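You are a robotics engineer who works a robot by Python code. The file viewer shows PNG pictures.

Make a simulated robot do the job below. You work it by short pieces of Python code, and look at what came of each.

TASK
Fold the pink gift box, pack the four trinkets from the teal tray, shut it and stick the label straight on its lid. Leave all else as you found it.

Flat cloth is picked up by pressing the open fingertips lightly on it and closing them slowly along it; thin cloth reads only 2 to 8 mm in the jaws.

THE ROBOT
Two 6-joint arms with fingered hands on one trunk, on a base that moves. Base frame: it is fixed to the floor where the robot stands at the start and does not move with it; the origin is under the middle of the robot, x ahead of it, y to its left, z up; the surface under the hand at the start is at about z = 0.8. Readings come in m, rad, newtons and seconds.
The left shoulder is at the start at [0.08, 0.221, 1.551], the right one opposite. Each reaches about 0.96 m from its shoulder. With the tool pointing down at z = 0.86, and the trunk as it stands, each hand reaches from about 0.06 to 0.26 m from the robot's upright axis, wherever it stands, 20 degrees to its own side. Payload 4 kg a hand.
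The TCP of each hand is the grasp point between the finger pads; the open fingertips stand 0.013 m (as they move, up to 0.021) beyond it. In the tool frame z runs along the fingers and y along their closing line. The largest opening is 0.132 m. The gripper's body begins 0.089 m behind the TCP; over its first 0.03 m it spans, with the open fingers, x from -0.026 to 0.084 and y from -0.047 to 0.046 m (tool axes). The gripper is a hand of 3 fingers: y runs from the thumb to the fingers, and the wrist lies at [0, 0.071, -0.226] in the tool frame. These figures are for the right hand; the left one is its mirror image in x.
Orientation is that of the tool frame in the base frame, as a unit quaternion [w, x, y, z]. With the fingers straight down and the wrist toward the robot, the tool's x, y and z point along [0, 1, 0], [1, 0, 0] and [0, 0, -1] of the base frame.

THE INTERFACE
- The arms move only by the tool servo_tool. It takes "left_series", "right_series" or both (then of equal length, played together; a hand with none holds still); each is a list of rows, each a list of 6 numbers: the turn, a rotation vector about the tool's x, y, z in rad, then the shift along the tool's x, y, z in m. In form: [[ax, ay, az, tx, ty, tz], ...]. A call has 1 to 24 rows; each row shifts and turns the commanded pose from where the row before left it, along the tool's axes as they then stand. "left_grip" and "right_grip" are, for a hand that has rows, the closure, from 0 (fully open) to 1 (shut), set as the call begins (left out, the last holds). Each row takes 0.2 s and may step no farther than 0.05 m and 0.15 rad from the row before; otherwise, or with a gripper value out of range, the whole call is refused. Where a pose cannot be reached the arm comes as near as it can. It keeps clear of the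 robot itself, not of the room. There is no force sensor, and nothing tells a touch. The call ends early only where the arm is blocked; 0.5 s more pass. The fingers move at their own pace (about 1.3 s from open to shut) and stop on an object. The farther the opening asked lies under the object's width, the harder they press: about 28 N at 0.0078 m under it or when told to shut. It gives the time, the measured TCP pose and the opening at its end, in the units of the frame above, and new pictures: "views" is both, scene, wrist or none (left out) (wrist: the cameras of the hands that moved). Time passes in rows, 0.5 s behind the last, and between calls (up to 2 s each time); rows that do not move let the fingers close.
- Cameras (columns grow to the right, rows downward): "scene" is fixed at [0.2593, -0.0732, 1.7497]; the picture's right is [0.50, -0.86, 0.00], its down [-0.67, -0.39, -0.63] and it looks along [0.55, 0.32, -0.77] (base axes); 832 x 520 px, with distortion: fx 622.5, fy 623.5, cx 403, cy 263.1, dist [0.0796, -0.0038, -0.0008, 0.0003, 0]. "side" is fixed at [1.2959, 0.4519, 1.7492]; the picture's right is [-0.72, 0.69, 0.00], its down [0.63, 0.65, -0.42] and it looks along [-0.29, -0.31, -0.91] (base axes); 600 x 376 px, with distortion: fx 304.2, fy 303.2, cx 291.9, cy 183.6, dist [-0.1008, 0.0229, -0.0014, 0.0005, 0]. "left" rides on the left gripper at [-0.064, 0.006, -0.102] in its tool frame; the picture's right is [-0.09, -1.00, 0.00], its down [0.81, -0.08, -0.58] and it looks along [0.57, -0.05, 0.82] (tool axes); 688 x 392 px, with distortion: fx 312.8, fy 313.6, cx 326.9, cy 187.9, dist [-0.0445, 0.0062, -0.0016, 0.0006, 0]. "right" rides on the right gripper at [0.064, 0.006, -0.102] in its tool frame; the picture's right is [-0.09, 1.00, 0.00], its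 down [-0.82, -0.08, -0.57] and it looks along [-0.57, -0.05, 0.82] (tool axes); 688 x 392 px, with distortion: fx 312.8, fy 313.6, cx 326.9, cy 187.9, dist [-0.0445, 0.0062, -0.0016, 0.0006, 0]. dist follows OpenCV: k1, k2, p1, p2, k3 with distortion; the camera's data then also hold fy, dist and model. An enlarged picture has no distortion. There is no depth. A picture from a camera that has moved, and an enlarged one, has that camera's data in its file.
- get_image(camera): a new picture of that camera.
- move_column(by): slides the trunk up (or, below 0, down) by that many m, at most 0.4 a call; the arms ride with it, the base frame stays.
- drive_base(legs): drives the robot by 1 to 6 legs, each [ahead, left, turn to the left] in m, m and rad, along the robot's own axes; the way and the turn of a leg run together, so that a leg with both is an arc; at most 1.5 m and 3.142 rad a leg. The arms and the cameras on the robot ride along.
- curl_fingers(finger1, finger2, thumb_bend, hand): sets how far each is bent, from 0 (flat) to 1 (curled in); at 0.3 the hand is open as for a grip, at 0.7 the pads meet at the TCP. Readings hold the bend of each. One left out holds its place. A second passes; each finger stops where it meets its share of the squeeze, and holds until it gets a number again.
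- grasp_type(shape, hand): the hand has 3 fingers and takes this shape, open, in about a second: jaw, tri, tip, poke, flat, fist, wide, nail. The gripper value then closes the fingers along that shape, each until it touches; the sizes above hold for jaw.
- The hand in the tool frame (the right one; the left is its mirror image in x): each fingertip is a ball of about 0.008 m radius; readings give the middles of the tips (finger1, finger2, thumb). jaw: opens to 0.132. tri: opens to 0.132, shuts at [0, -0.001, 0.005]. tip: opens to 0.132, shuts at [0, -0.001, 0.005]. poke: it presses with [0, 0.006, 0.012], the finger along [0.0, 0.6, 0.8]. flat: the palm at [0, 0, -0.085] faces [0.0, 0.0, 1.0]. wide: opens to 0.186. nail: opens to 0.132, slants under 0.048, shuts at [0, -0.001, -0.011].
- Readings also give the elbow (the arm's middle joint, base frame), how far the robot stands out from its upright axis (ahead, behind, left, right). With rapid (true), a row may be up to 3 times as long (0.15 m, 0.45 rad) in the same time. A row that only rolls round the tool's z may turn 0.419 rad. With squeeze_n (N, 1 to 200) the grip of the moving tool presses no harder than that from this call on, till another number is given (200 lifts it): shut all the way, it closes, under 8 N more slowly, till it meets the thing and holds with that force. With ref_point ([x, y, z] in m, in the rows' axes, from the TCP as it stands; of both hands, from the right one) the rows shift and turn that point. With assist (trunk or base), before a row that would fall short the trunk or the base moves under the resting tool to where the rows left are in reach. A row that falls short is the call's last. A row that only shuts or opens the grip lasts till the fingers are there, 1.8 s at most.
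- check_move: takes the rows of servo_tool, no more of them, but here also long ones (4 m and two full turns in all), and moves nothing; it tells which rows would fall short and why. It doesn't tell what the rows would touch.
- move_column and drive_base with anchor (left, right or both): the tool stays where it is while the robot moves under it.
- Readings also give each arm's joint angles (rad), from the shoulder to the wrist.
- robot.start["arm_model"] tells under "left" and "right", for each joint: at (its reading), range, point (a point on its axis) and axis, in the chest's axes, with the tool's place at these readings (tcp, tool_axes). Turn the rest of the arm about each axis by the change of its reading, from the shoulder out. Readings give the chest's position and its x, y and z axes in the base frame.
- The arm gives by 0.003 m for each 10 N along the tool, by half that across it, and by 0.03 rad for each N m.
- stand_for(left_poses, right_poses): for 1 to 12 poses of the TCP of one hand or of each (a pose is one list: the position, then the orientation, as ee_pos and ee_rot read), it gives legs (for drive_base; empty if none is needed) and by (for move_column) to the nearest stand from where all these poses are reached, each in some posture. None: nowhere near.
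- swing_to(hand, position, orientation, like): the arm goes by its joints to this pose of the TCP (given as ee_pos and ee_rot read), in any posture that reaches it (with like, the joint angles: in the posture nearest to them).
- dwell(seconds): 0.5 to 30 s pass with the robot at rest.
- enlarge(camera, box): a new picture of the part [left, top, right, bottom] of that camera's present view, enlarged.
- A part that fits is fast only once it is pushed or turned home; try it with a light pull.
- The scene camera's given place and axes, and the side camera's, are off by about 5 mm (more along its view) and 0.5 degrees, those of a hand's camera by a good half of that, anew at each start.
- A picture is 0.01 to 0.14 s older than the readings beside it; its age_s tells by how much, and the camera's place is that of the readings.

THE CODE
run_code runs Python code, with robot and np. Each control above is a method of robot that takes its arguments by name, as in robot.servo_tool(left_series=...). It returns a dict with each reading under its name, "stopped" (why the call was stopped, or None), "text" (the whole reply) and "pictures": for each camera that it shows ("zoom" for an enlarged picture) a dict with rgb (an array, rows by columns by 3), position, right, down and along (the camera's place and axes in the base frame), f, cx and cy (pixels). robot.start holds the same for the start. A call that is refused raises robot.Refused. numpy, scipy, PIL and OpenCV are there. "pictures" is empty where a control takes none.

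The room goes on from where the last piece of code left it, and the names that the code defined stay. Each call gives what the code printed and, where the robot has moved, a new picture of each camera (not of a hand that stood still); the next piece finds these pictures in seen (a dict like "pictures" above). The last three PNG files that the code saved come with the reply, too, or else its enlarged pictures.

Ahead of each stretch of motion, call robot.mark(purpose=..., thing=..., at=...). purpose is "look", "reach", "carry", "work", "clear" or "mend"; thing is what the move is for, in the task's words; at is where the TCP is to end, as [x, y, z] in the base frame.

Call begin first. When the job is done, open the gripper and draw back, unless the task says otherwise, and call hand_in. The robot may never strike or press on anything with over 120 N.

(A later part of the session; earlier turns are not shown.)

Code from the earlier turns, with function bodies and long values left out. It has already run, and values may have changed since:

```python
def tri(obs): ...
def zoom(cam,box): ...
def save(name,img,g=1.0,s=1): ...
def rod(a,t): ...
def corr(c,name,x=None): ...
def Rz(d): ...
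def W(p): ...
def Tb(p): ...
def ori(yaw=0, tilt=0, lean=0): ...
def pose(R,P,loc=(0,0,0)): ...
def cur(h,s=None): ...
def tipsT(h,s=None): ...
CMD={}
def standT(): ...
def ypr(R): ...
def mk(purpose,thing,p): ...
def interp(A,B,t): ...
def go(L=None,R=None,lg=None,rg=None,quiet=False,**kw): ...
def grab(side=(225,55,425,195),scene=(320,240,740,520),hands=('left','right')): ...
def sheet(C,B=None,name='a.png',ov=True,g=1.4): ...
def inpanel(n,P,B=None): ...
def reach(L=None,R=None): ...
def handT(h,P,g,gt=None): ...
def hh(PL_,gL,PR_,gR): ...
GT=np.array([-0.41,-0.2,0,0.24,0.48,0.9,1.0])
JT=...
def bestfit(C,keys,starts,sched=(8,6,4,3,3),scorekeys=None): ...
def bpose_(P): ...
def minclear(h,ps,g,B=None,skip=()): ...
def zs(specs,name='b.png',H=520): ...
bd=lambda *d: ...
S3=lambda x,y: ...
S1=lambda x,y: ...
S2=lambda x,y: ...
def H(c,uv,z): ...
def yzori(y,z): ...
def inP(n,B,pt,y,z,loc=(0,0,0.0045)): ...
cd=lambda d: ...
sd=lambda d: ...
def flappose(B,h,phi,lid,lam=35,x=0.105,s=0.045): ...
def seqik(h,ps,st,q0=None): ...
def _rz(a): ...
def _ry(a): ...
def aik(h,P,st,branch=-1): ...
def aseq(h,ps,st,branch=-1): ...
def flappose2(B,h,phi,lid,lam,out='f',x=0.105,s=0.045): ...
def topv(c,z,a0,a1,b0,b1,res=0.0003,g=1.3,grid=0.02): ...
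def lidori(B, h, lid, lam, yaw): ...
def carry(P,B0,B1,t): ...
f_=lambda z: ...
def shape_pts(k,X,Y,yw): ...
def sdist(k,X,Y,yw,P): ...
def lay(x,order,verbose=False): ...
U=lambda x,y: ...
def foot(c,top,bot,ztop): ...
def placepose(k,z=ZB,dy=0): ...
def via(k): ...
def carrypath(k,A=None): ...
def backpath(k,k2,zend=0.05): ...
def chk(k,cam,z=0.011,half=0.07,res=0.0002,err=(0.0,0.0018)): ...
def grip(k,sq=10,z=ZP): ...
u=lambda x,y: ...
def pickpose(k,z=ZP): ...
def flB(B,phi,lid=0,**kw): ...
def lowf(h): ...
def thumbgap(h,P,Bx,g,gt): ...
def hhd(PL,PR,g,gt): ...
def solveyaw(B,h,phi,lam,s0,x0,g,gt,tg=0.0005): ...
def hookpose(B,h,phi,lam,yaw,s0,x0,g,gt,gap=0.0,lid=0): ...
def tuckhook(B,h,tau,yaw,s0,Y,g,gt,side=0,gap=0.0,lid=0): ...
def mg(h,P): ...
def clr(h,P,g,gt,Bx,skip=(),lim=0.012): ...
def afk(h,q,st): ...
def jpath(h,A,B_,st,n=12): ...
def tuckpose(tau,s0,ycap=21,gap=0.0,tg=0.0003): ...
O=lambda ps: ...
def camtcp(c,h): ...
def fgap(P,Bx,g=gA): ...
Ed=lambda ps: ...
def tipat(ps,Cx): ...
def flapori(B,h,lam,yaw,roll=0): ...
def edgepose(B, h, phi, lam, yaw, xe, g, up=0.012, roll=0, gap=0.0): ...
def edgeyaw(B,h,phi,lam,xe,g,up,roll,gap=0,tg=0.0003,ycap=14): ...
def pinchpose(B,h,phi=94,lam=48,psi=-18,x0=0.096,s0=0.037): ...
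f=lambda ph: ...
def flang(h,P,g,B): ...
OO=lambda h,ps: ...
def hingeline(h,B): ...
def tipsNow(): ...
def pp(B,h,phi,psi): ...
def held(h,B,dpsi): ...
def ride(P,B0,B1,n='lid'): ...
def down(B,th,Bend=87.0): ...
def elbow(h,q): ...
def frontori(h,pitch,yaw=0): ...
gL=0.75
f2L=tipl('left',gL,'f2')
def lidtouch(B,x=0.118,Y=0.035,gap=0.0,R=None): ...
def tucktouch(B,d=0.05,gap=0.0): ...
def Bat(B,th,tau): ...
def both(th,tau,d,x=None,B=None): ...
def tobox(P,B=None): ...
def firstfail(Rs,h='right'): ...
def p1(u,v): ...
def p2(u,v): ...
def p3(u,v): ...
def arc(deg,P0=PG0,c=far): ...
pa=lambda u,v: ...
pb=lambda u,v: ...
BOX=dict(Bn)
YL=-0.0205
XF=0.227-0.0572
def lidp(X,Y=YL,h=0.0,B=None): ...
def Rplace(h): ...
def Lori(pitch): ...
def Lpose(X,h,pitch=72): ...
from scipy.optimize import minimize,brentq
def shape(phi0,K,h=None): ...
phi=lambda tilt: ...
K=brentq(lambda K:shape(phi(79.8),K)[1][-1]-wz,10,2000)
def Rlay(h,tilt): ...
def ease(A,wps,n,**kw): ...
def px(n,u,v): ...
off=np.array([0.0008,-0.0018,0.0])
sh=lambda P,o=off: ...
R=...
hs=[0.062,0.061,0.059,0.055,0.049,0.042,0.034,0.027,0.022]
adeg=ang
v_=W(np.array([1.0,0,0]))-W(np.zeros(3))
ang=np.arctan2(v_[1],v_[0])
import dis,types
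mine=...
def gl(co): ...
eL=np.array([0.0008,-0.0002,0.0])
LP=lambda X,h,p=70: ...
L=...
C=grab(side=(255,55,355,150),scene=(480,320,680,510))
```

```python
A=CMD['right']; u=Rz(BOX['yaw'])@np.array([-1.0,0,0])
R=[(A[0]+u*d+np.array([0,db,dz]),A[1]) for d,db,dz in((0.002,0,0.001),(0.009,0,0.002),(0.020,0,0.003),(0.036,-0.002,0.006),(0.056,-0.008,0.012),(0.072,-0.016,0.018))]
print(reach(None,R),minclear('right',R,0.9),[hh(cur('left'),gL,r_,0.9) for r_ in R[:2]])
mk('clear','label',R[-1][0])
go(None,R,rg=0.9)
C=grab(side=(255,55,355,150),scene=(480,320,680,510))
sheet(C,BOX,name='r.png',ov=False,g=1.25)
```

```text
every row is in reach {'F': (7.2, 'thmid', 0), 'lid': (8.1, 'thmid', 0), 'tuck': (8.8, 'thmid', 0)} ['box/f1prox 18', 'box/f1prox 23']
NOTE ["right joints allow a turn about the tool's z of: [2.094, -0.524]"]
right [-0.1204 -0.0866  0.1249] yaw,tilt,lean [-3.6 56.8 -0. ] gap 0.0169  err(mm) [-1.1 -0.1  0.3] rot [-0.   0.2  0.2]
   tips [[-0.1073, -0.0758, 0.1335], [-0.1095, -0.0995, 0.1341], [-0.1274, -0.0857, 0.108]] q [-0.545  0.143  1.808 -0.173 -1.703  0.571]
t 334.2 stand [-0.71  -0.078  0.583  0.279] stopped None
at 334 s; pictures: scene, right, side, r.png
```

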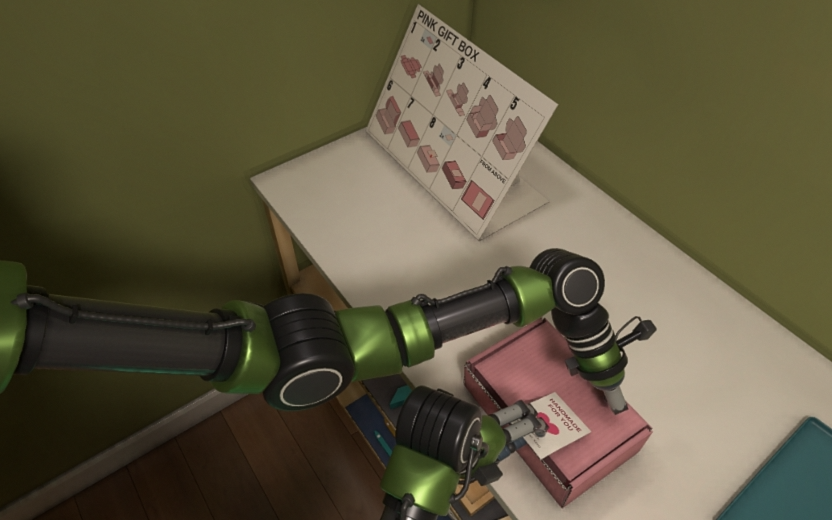

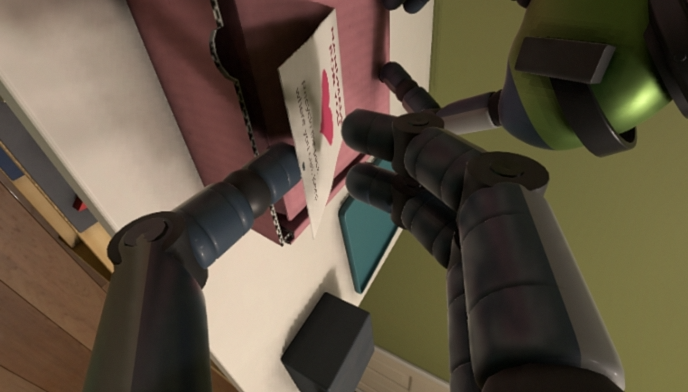

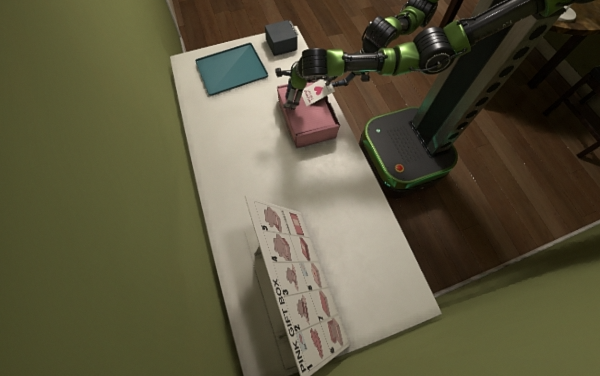

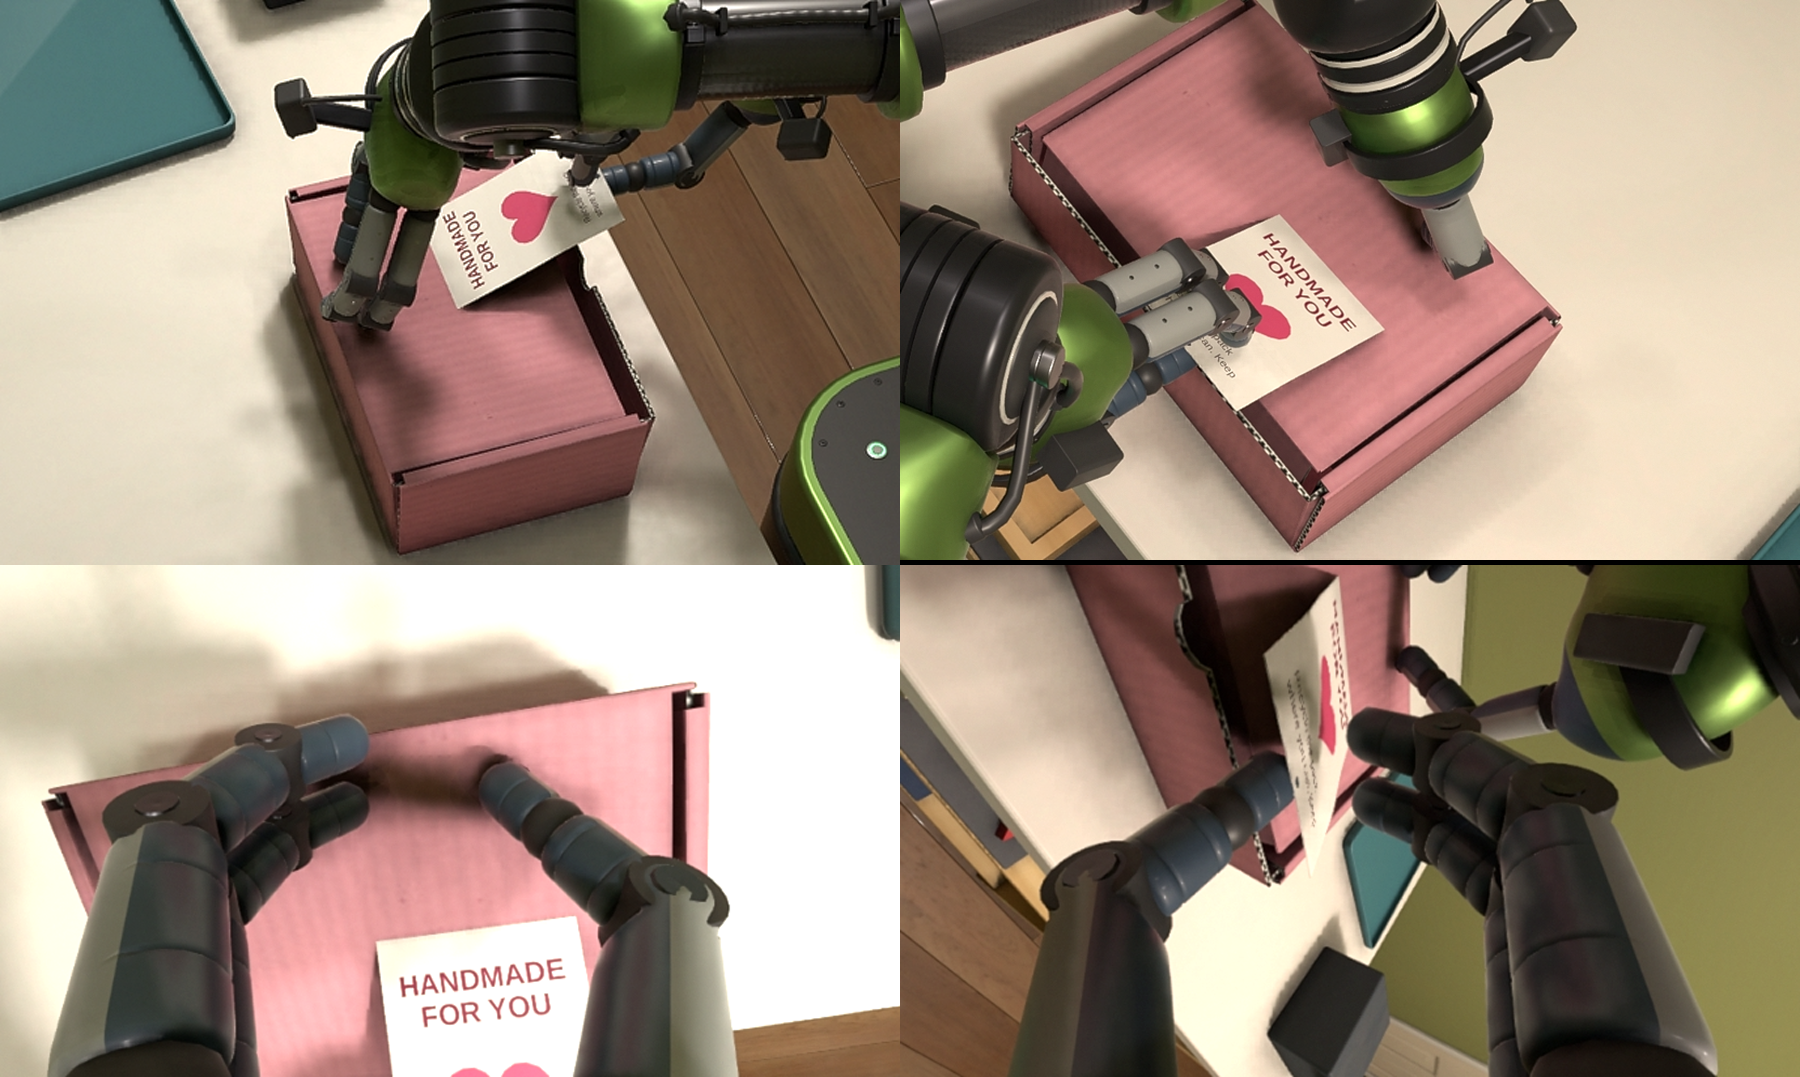

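```python
Bn=bestfit(C,['x','y','yaw','B','F','lid'],[dict({k:BOX[k] for k in ['y','B','F','lid','tuck','flL','flR']},x=x_,yaw=y_) for x_ in(-0.02,-0.025) for y_ in(-3.6,-1.5)])
obs={'FL':[px('side',463,307),px('scene',379,215),px('right',438,10),px('left',376,376)],'FR':[px('scene',484,332),px('left',577,351)],
     'NL':[px('side',625,221),px('right',365,89)],'NR':[px('scene',338,411),px('right',409,311),px('side',572,138)][:2]}
LQ={}
for k,o in obs.items():
    p,res=tri(o); p=Tb(p); LQ[k]=inpanel('lid',p,Bn); print(k,np.round(p,4),'lid',np.round(LQ[k],4),'hand',np.round((p-cur('right')[0])@cur('right')[1],4),[r_.tolist() for r_ in res])
T_=tipsNow(); print({h:np.round((T_[h]-cur(h)[0])@cur(h)[1],4).tolist() for h in T_})
r=robot.check_move(right_series=[[0]*6]); print(r['text'])
Z=zs([('right',(230,90,410,250),1.7),('side',(296,70,342,108),1.2),('scene',(510,385,600,465),1.3),('right',(250,0,400,110),1.7)],H=520,name='s.png')
```

```text
{'x': -0.025, 'y': -0.0527, 'yaw': -1.5, 'B': 85.5, 'F': 85.8, 'lid': 96.5} n [578, 639, 192, 235] med 1.01
FL [-0.0221 -0.049   0.0743] lid [ 0.2311  0.0037 -0.0032] hand [0.0437 0.0101 0.1079] [[-2.3, 1.4], [-1.7, 0.7], [0.8, -0.0], [1.3, 3.7]]
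FR [-0.0224 -0.1255  0.0729] lid [ 0.2295 -0.0727 -0.0018] hand [-0.0326  0.0114  0.1124] [[-0.1, -0.0], [0.1, -0.0]]
NL [-0.1266 -0.0471  0.1172] lid [ 0.3341  0.003  -0.0497] hand [ 0.039  -0.0112 -0.0031] [[0.1, 0.1], [0.3, 0.4]]
NR [-0.1273 -0.1235  0.1162] lid [ 0.3329 -0.0734 -0.0487] hand [-0.0372 -0.0098  0.001 ] [[-0.7, 1.3], [1.2, -1.0]]
{'left': [[-0.0105, 0.0245, 0.0079], [0.0135, 0.0242, 0.0078], [0.0023, -0.0261, 0.0073]], 'right': [[0.0121, 0.0147, 0.0063], [-0.0116, 0.0148, 0.0066], [0.0004, -0.0167, 0.0059]]}
every row is in reach
right fingertips at the last pose, as now bent (base frame): [[0.677, -0.019, 0.937], [0.666, -0.04, 0.937], [0.656, -0.021, 0.911]]
at 334 s; pictures: scene, side, s.png
```

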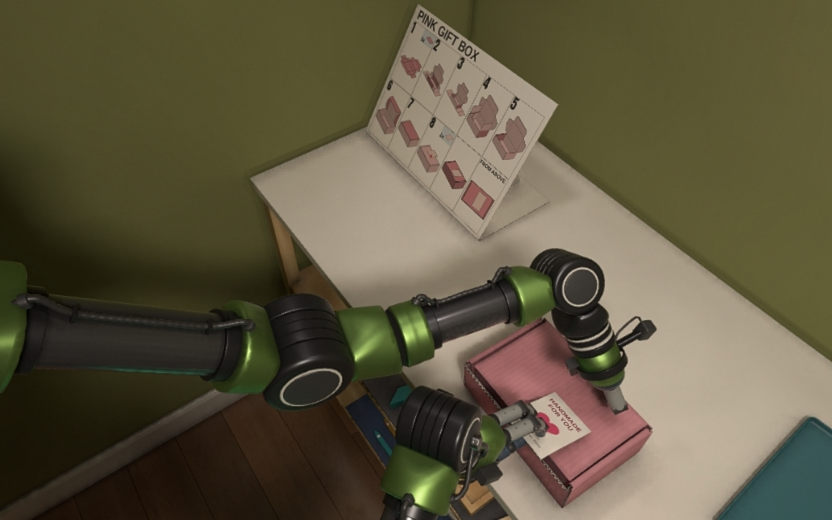

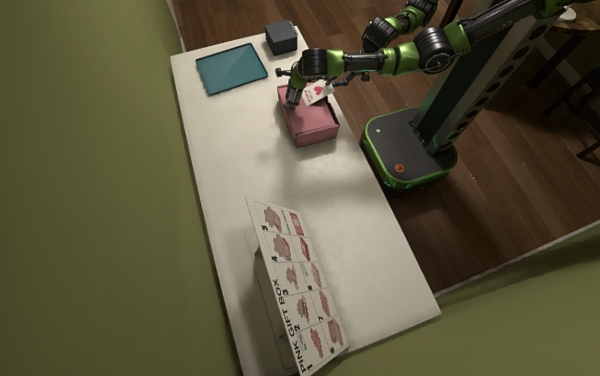

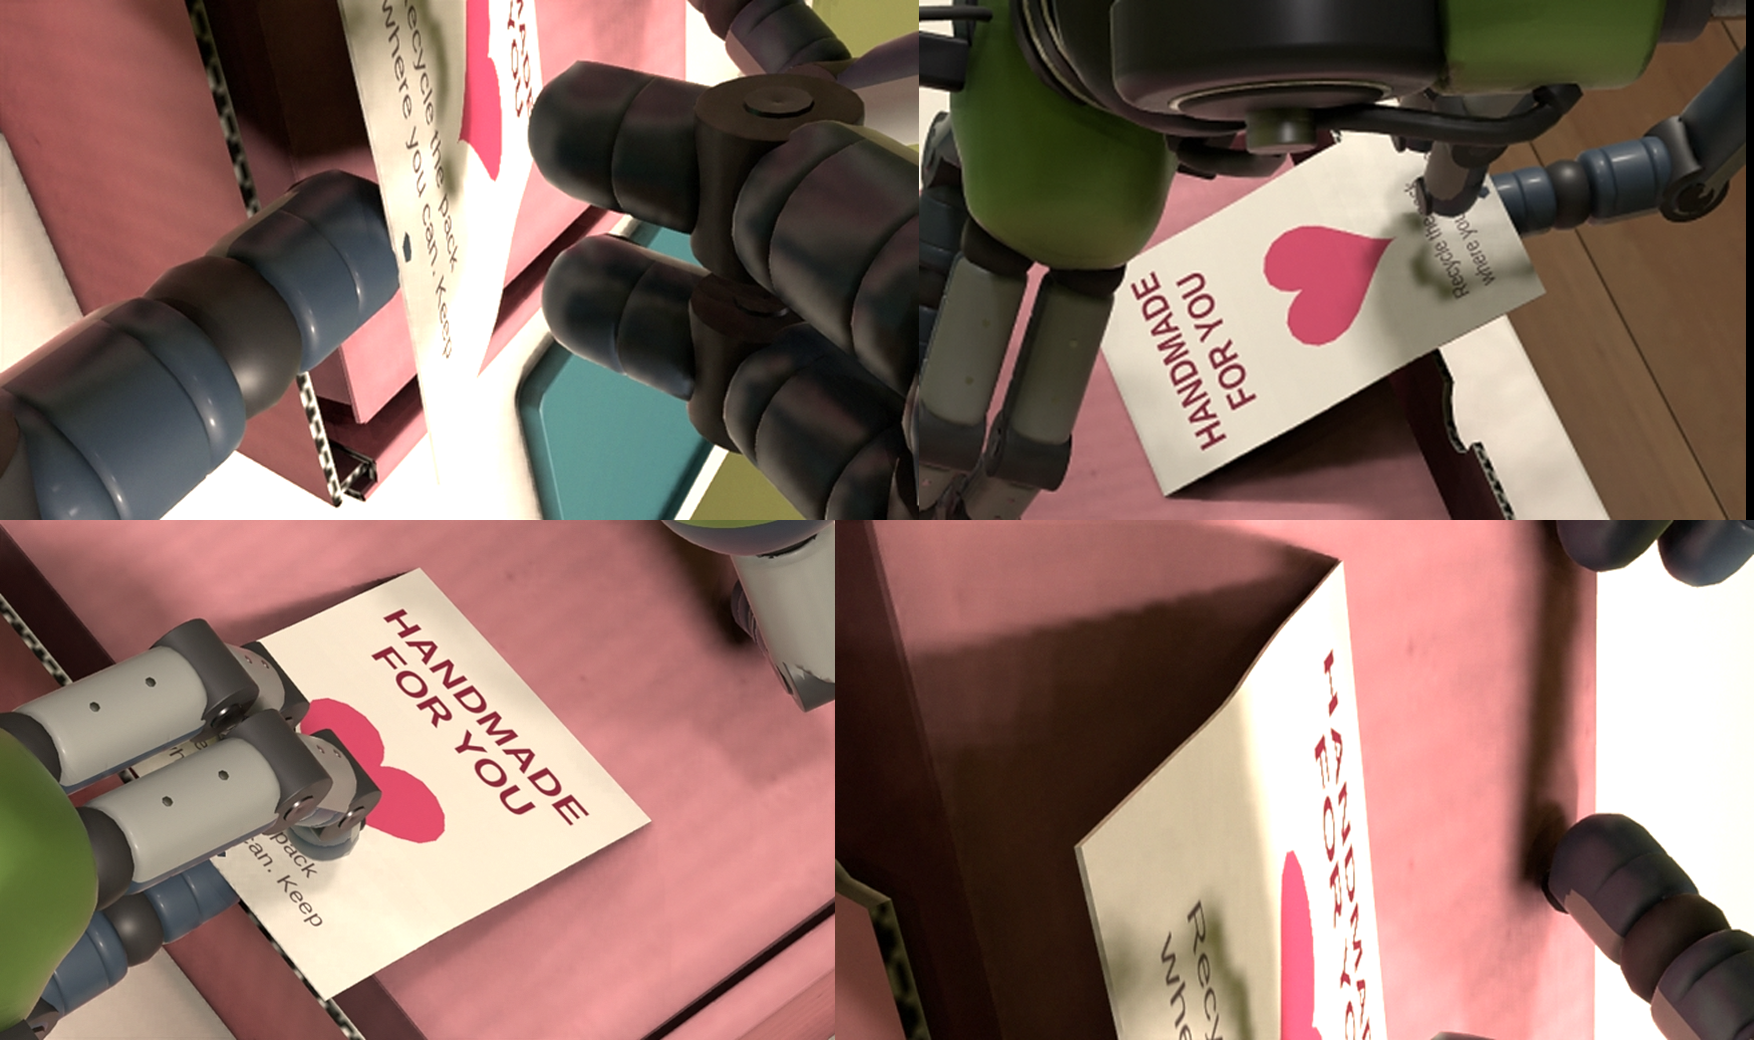

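```python
BOX=dict(Bn)
A=CMD['right']; thl=np.array([0,-0.017,0.0045]); c0=A[0]+A[1]@thl
dl=Rz(-0.7)@np.array([cd(23),0,-sd(23)])
R=[pose(ori(y_,t_),c0+dl*d_,thl) for y_,t_,d_ in((-2.8,63,0.0025),(-1.7,70,0.005),(-0.8,76,0.007))]
print(reach(None,R),minclear('right',R,0.88),[hh(cur('left'),gL,r_,0.9) for r_ in R])
mk('mend','label',R[-1][0])
go(None,R)
C=grab(side=(275,60,355,130),scene=(480,360,640,500))
C['right']=corr(zoom('right',(200,0,460,270)),'right')
sheet(C,BOX,name='t.png',ov=False,g=1.25)
```

```text
every row is in reach {} ['box/f1mid 70', 'box/f1dist 74', 'box/f1dist 77']
NOTE ["right joints allow a turn about the tool's z of: [1.571, -3.84]"]
right [-0.1197 -0.0862  0.1228] yaw,tilt,lean [-0.7 76.   0.1] gap 0.0142  err(mm) [-1.1 -0.   0. ] rot [0.1 0.  0.1]
   tips [[-0.1107, -0.0748, 0.135], [-0.1118, -0.0986, 0.1353], [-0.1195, -0.0868, 0.1051]] q [-0.599 -0.009  1.806 -0.361 -1.278  0.63 ]
t 335.6 stand [-0.712 -0.078  0.582  0.279] stopped None
at 336 s; pictures: scene, right, side, t.png
```

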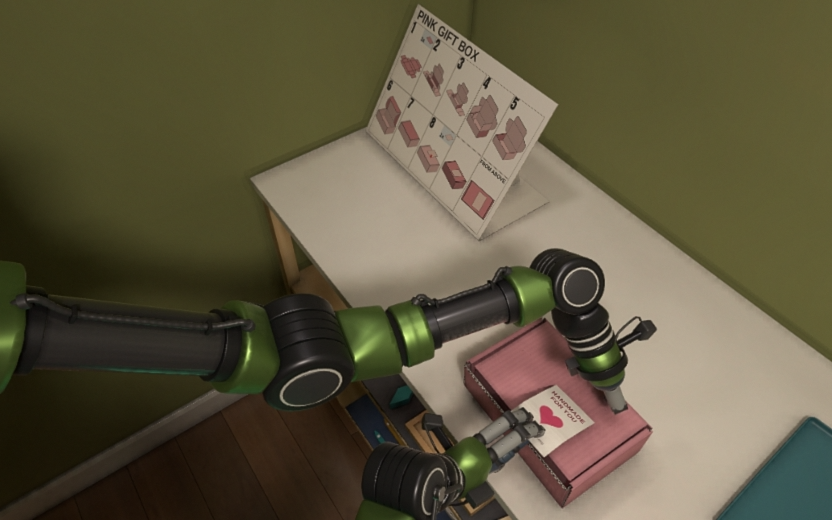

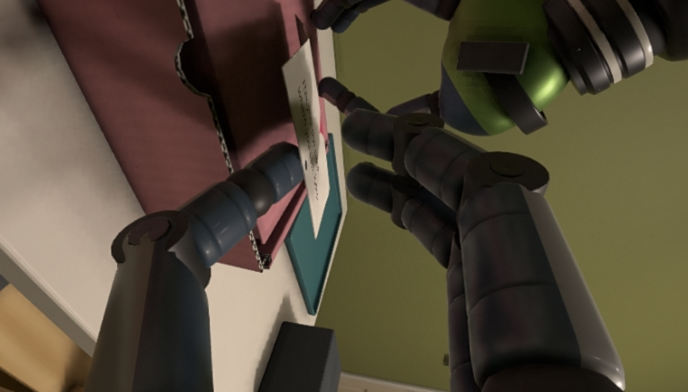

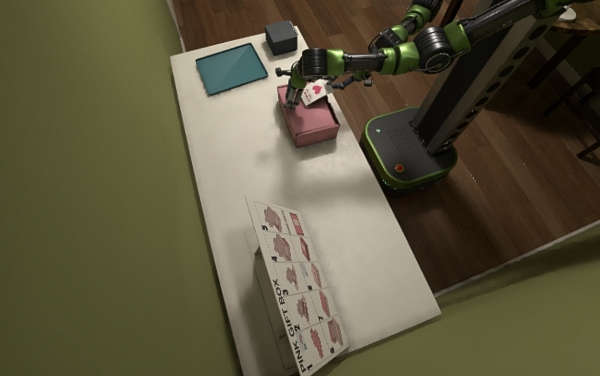

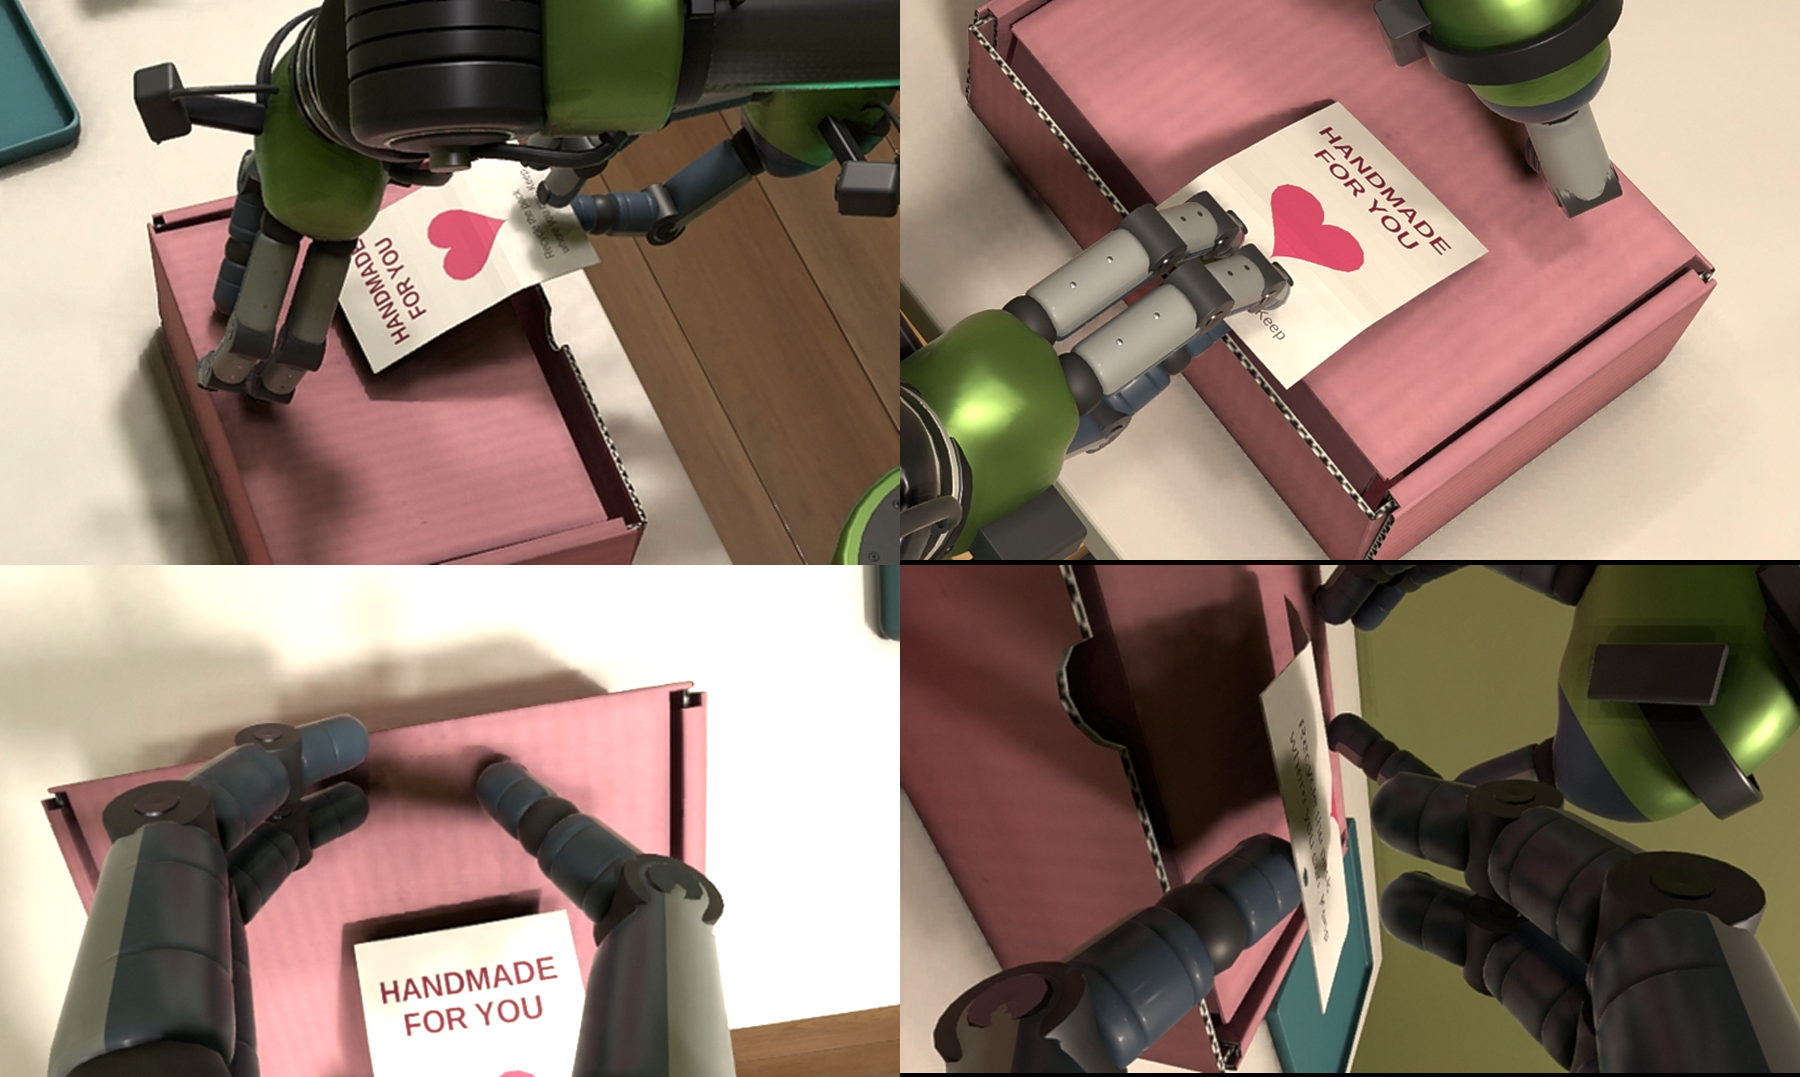

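```python
obs={'FL':[px('side',374,373),px('scene',436,101),px('right',384,29),px('left',354,380)],'FR':[px('scene',589,251),px('left',565,344)],
     'NL':[px('side',599,264),px('right',360,129)],'NR':[px('scene',387,390),px('right',423,448)]}
LH={};LW={}
for k,o in obs.items():
    p,res=tri(o); p=Tb(p); LW[k]=p; LH[k]=(p-cur('right')[0])@cur('right')[1]; print(k,np.round(p,4),'lid',np.round(inpanel('lid',p,BOX),4),'hand',np.round(LH[k],4),[r_.tolist() for r_ in res])
print('yaw sides',adeg((LW['FL']-LW['NL'])[:2]),adeg((LW['FR']-LW['NR'])[:2]),'ends',adeg((LW['FL']-LW['FR'])[:2])-90,adeg((LW['NL']-LW['NR'])[:2])-90)
C2=grab(side=(255,55,355,160),scene=(450,300,680,515),hands=('left','right'))
Bn=bestfit(C2,['x','y','yaw','B','F','lid'],[{k:BOX[k] for k in ['x','y','yaw','B','F','lid','tuck','flL','flR']}])
sheet(C2,Bn,name='u.png',g=1.2)
print(np.round(JT,4),GT)
print([np.round(inpanel('lid',p,Bn),4).tolist() for p in tipsT('left')],cur('left')[0]-CMD['left'][0])
```

```text
FL [-0.0157 -0.0441  0.0831] lid [ 0.2246  0.0088 -0.0119] hand [ 0.0432 -0.0134  0.11  ] [[0.5, 1.4], [1.1, 1.6], [2.0, -1.6], [1.2, 0.3]]
FR [-0.0129 -0.1198  0.0838] lid [ 0.2198 -0.0668 -0.0124] hand [-0.0325 -0.0118  0.1134] [[-0.4, -0.2], [0.4, -0.2]]
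NL [-0.1234 -0.0473  0.1136] lid [ 0.331   0.0029 -0.046 ] hand [ 0.0389 -0.01   -0.0018] [[0.1, 0.3], [0.6, 0.6]]
NR [-0.1221 -0.1235  0.1149] lid [ 0.3277 -0.0733 -0.0471] hand [-0.0373 -0.0081  0.    ] [[-0.4, 1.8], [1.0, -1.7]]
yaw sides 1.6711944460730026 1.9338991990770578 ends 2.122829877801138 0.9981766535592698
{'x': -0.0249, 'y': -0.0528, 'yaw': -1.4, 'B': 85.5, 'F': 86.0, 'lid': 96.6} n [570, 662, 193, 256] med 1.01
[[ 0.0625 -0.055   0.086  -0.03    0.101  -0.012 ]
 [ 0.06   -0.053   0.078  -0.026   0.0868 -0.003 ]
 [ 0.0585 -0.052   0.069  -0.02    0.074   0.005 ]
 [ 0.059  -0.053   0.061  -0.02    0.0582  0.005 ]
 [ 0.0575 -0.052   0.052  -0.018   0.0423  0.005 ]
 [ 0.044  -0.046   0.03   -0.014   0.0146  0.005 ]
 [ 0.04   -0.044   0.024  -0.013   0.008   0.005 ]] [-0.41 -0.2   0.    0.24  0.48  0.9   1.  ]
[[0.151, -0.0052, -0.0183], [0.1738, 0.0009, -0.0118], [0.1756, -0.0512, -0.0116]] [ 0.0003 -0.0018  0.0042]
at 336 s; pictures: u.png
```

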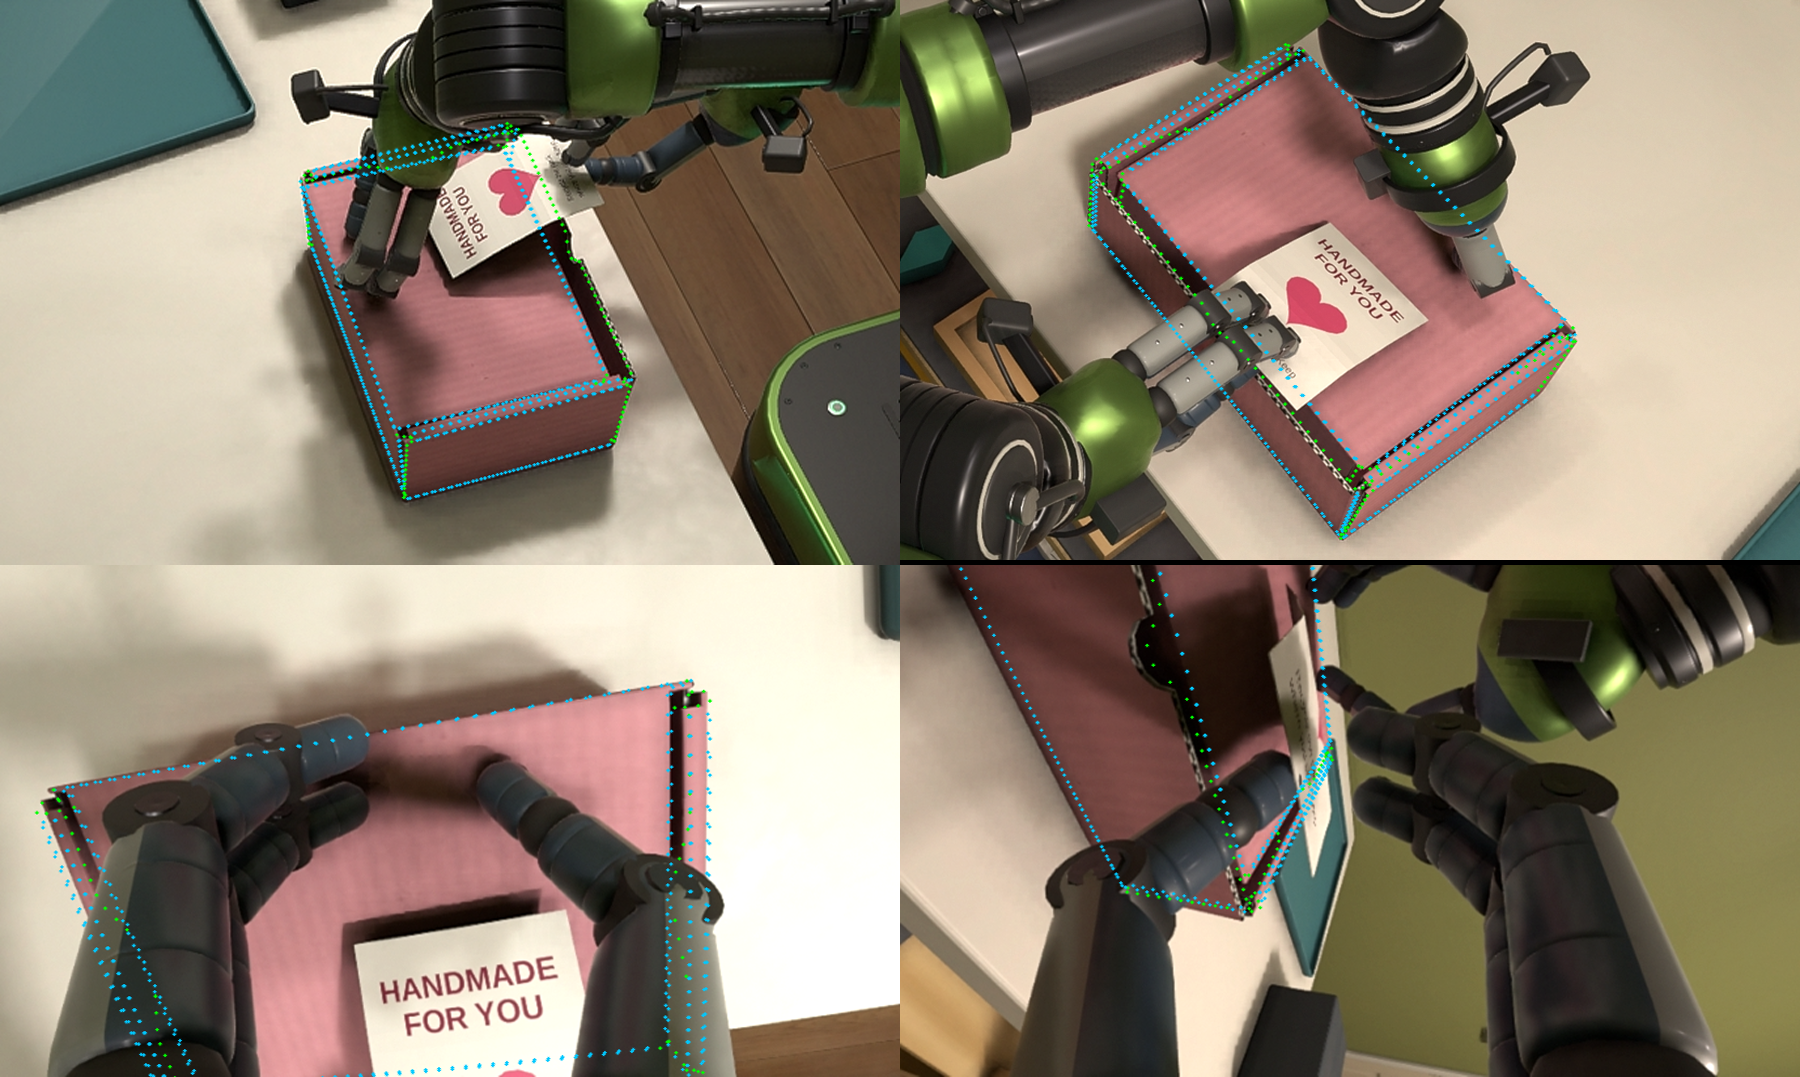

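```python
BOX=dict(Bn); st=standT()
Ls=np.r_[0.024,np.full(9,0.01005)]
nW=(LW['NL']+LW['NR'])/2; fW=(LW['FL']+LW['FR'])/2
ph0=brentq(lambda p:shape(p,K)[1][-1]-(fW-nW)[2],-0.3,0.5); print(np.degrees(ph0),shape(ph0,K)[0][-1],np.linalg.norm((fW-nW)[:2]))
def tabR(yaw,slope,roll=0): return Rz(yaw)@rod(np.array([0,1.0,0]),np.radians(slope))@rod(np.array([1.0,0,0]),np.radians(roll))
Pc=cur('right'); nH=(nW-Pc[0])@Pc[1]; RtH=Pc[1].T@tabR(1.8,np.degrees(ph0),-0.6)
HS_=0.0014
def Rlay2(h,slope,lift=0.0):
    x,z,p=shape(np.radians(slope),K,h)
    return pose(tabR(BOX['yaw'],slope)@RtH.T,lidp(XF,YL,HS_+lift)+Rz(BOX['yaw'])@np.array([-x[-1],0,h]),nH),np.degrees(p).round(0)
gR=0.89
for h,s in((0.031,3),(0.031,12),(0.029,20),(0.026,27),(0.023,32),(0.022,36)):
    P,p=Rlay2(h,s); print(h,s,np.round(P[0],4),np.round(ypr(P[1]),1),p[[0,2,4,6,9]],minclear('right',[P],gR),round(aik('right',P,st)[1],2))
PF=Rlay2(0.023,32)[0]
def hhv(PL_,PR_):
    a,ra,na=handT('left',PL_,gL); b,rb,nb=handT('right',PR_,gR); d=np.linalg.norm(a[:,None]-b[None],axis=2)-ra[:,None]-rb[None]; return d.min()
res=[]
for yaw in (90,75,60,45):
  for tilt in (0,-10,-20,-30):
    for lean in (-5,-12,-20):
        Rl=ori(yaw,tilt,lean)
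        Pq=lambda X,h=0:pose(Rl,lidp(X,YL,0.008+HS_+h),f2L)
        Q,r_,N=handT('left',Pq(XF+0.04),gL); low=(Q[:,2]-r_); j=np.array([not n.startswith('f2') for n in N])
        res.append((yaw,tilt,lean,round(min(aik('left',Pq(X,h),st)[1] for X,h in((XF+0.005,0),(XF+0.11,0))),2),[round(hhv(Pq(XF+d),PF)*1000) for d in(0.03,0.045)],str(N[low.argmin()]),round((low[j].min()-low.min())*1000,1)))
for x in res:
    if x[3]>0.15 and x[4][0]>8: print(x)
```

```text
1.2358032671605725 0.10879807563097484 0.10848370413661078
0.031 3 [-0.0672 -0.0733  0.1162] [-3.9 74.2  0.6] [ 3. 14. 20. 22. 23.] {'F': (3.1, 'thmid', 0), 'lid': (10.8, 'thmid', 0), 'tuck': (11.4, 'thmid', 0)} 0.73
0.031 12 [-0.067  -0.0733  0.1155] [-4.  65.2  0.2] [12. 17. 18. 17. 16.] {'F': (9.1, 'thmid', 0), 'lid': (14.7, 'thmid', 0), 'tuck': (15.3, 'thmid', 0)} 0.55
0.029 20 [-0.0662 -0.0733  0.1128] [-4.  57.2 -0.1] [20. 18. 15. 11.  8.] {'F': (11.6, 'thmid', 0), 'lid': (15.9, 'thmid', 0), 'tuck': (16.4, 'thmid', 0)} 0.4
0.026 27 [-0.0647 -0.0733  0.1091] [-3.9 50.2 -0.4] [27. 20. 12.  5.  0.] {'F': (12.3, 'thmid', 0), 'lid': (15.3, 'thtip', 0), 'tuck': (16.3, 'thmid', 0)} 0.28
0.023 32 [-0.0637 -0.0734  0.1055] [-3.9 45.2 -0.6] [32. 17.  6.  0. -0.] {'F': (11.9, 'thmid', 0), 'lid': (12.4, 'thtip', 0), 'tuck': (15.3, 'thdist', 0)} 0.21
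0.022 36 [-0.0627 -0.0734  0.104 ] [-3.8 41.2 -0.8] [36. 14.  2. -0. -0.] {'F': (13.1, 'thmid', 0), 'lid': (11.6, 'thtip', 0), 'tuck': (15.8, 'thdist', 0)} 0.16
(90, 0, -20, np.float64(0.43), [10, -2], 'f2tip', np.float64(5.0))
(90, -10, -12, np.float64(0.18), [25, 16], 'f2tip', np.float64(5.0))
(90, -10, -20, np.float64(0.44), [10, 1], 'f2tip', np.float64(8.2))
(90, -30, -20, np.float64(0.22), [16, 5], 'f2tip', np.float64(8.2))
(75, -10, -20, np.float64(0.24), [9, 2], 'f2tip', np.float64(8.2))
at 336 s; pictures: none, as the robot has not moved
```

```python
Rl=ori(88.5,-10,-14)
def LP(X,h): return pose(Rl,lidp(X,YL,0.008+HS_+h),f2L)
s0=np.degrees(ph0); h0=-shape(ph0,K)[1][-1]
Rpre=Rlay2(h0+1e-4,s0,lift=0.009)[0]
A=CMD['right']; AL=CMD['left']; Lh=LP(XF+0.006,0.034)
L=[(AL[0]+np.array([0,0,0.006]),AL[1]),(AL[0]+np.array([0,-0.001,0.017]),interp(AL,Lh,0.1)[1])]
L+=ease(L[-1],[Lh],5)
R=ease(A,[(0.5*(A[0]+Rpre[0])+np.array([0,0,0.003]),interp(A,Rpre,0.5)[1]),Rpre],7,smooth=0.3)
print(reach(L,R),[hh(l,gL,r_,gR) for l,r_ in zip(L,R)],minclear('right',R,gR),minclear('left',L[1:],gL),np.round(Rpre[0],4))
if reach(L,R).startswith('every'):
    mk('mend','label',Rpre[0])
    go(L,R)
    C=grab(side=(265,65,355,140),scene=(480,330,660,500))
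    C['right']=corr(zoom('right',(200,0,460,270)),'right')
    sheet(C,BOX,name='v.png',ov=False,g=1.25)
```

```text
every row is in reach ['box/f1dist 74', 'box/f1mid 76', 'box/f1mid 70', 'box/f1mid 68', 'box/f1mid 72', 'f2prox/f1tip 69', 'f2mid/f1tip 66'] {'F': (10.3, 'thmid', 6), 'lid': (18.6, 'thmid', 6), 'tuck': (19.2, 'thmid', 6)} {'lid': (14.3, 'f2tip', 0)} [-0.0675 -0.0733  0.1251]
NOTE ["left joints allow a turn about the tool's z of: [0.524, -1.222]", "right joints allow a turn about the tool's z of: [1.571, -3.84]"]
left [ 0.0401 -0.0987  0.1309] yaw,tilt,lean [ 88.3 -10.1 -14. ] gap 0.0329  err(mm) [ 0.3 -0.6  0.6] rot [-0.1  0.  -0.3]
   tips [[0.0548, -0.0757, 0.1245], [0.0308, -0.0752, 0.1196], [0.038, -0.1253, 0.1317]] q [-0.215  0.794  0.857  0.846 -1.33   1.559]
right [-0.068  -0.073   0.1239] yaw,tilt,lean [-3.9 75.6  0.7] gap 0.0142  err(mm) [-0.5  0.3 -1.2] rot [-0.   0.3 -0. ]
   tips [[-0.0583, -0.0622, 0.1362], [-0.0607, -0.0858, 0.1362], [-0.0679, -0.0734, 0.1062]] q [-0.576  0.14   1.641 -0.374 -1.272  0.672]
t 337.7 stand [-0.709 -0.078  0.582  0.279] stopped None
at 338 s; pictures: scene, right, left, side, v.png
```

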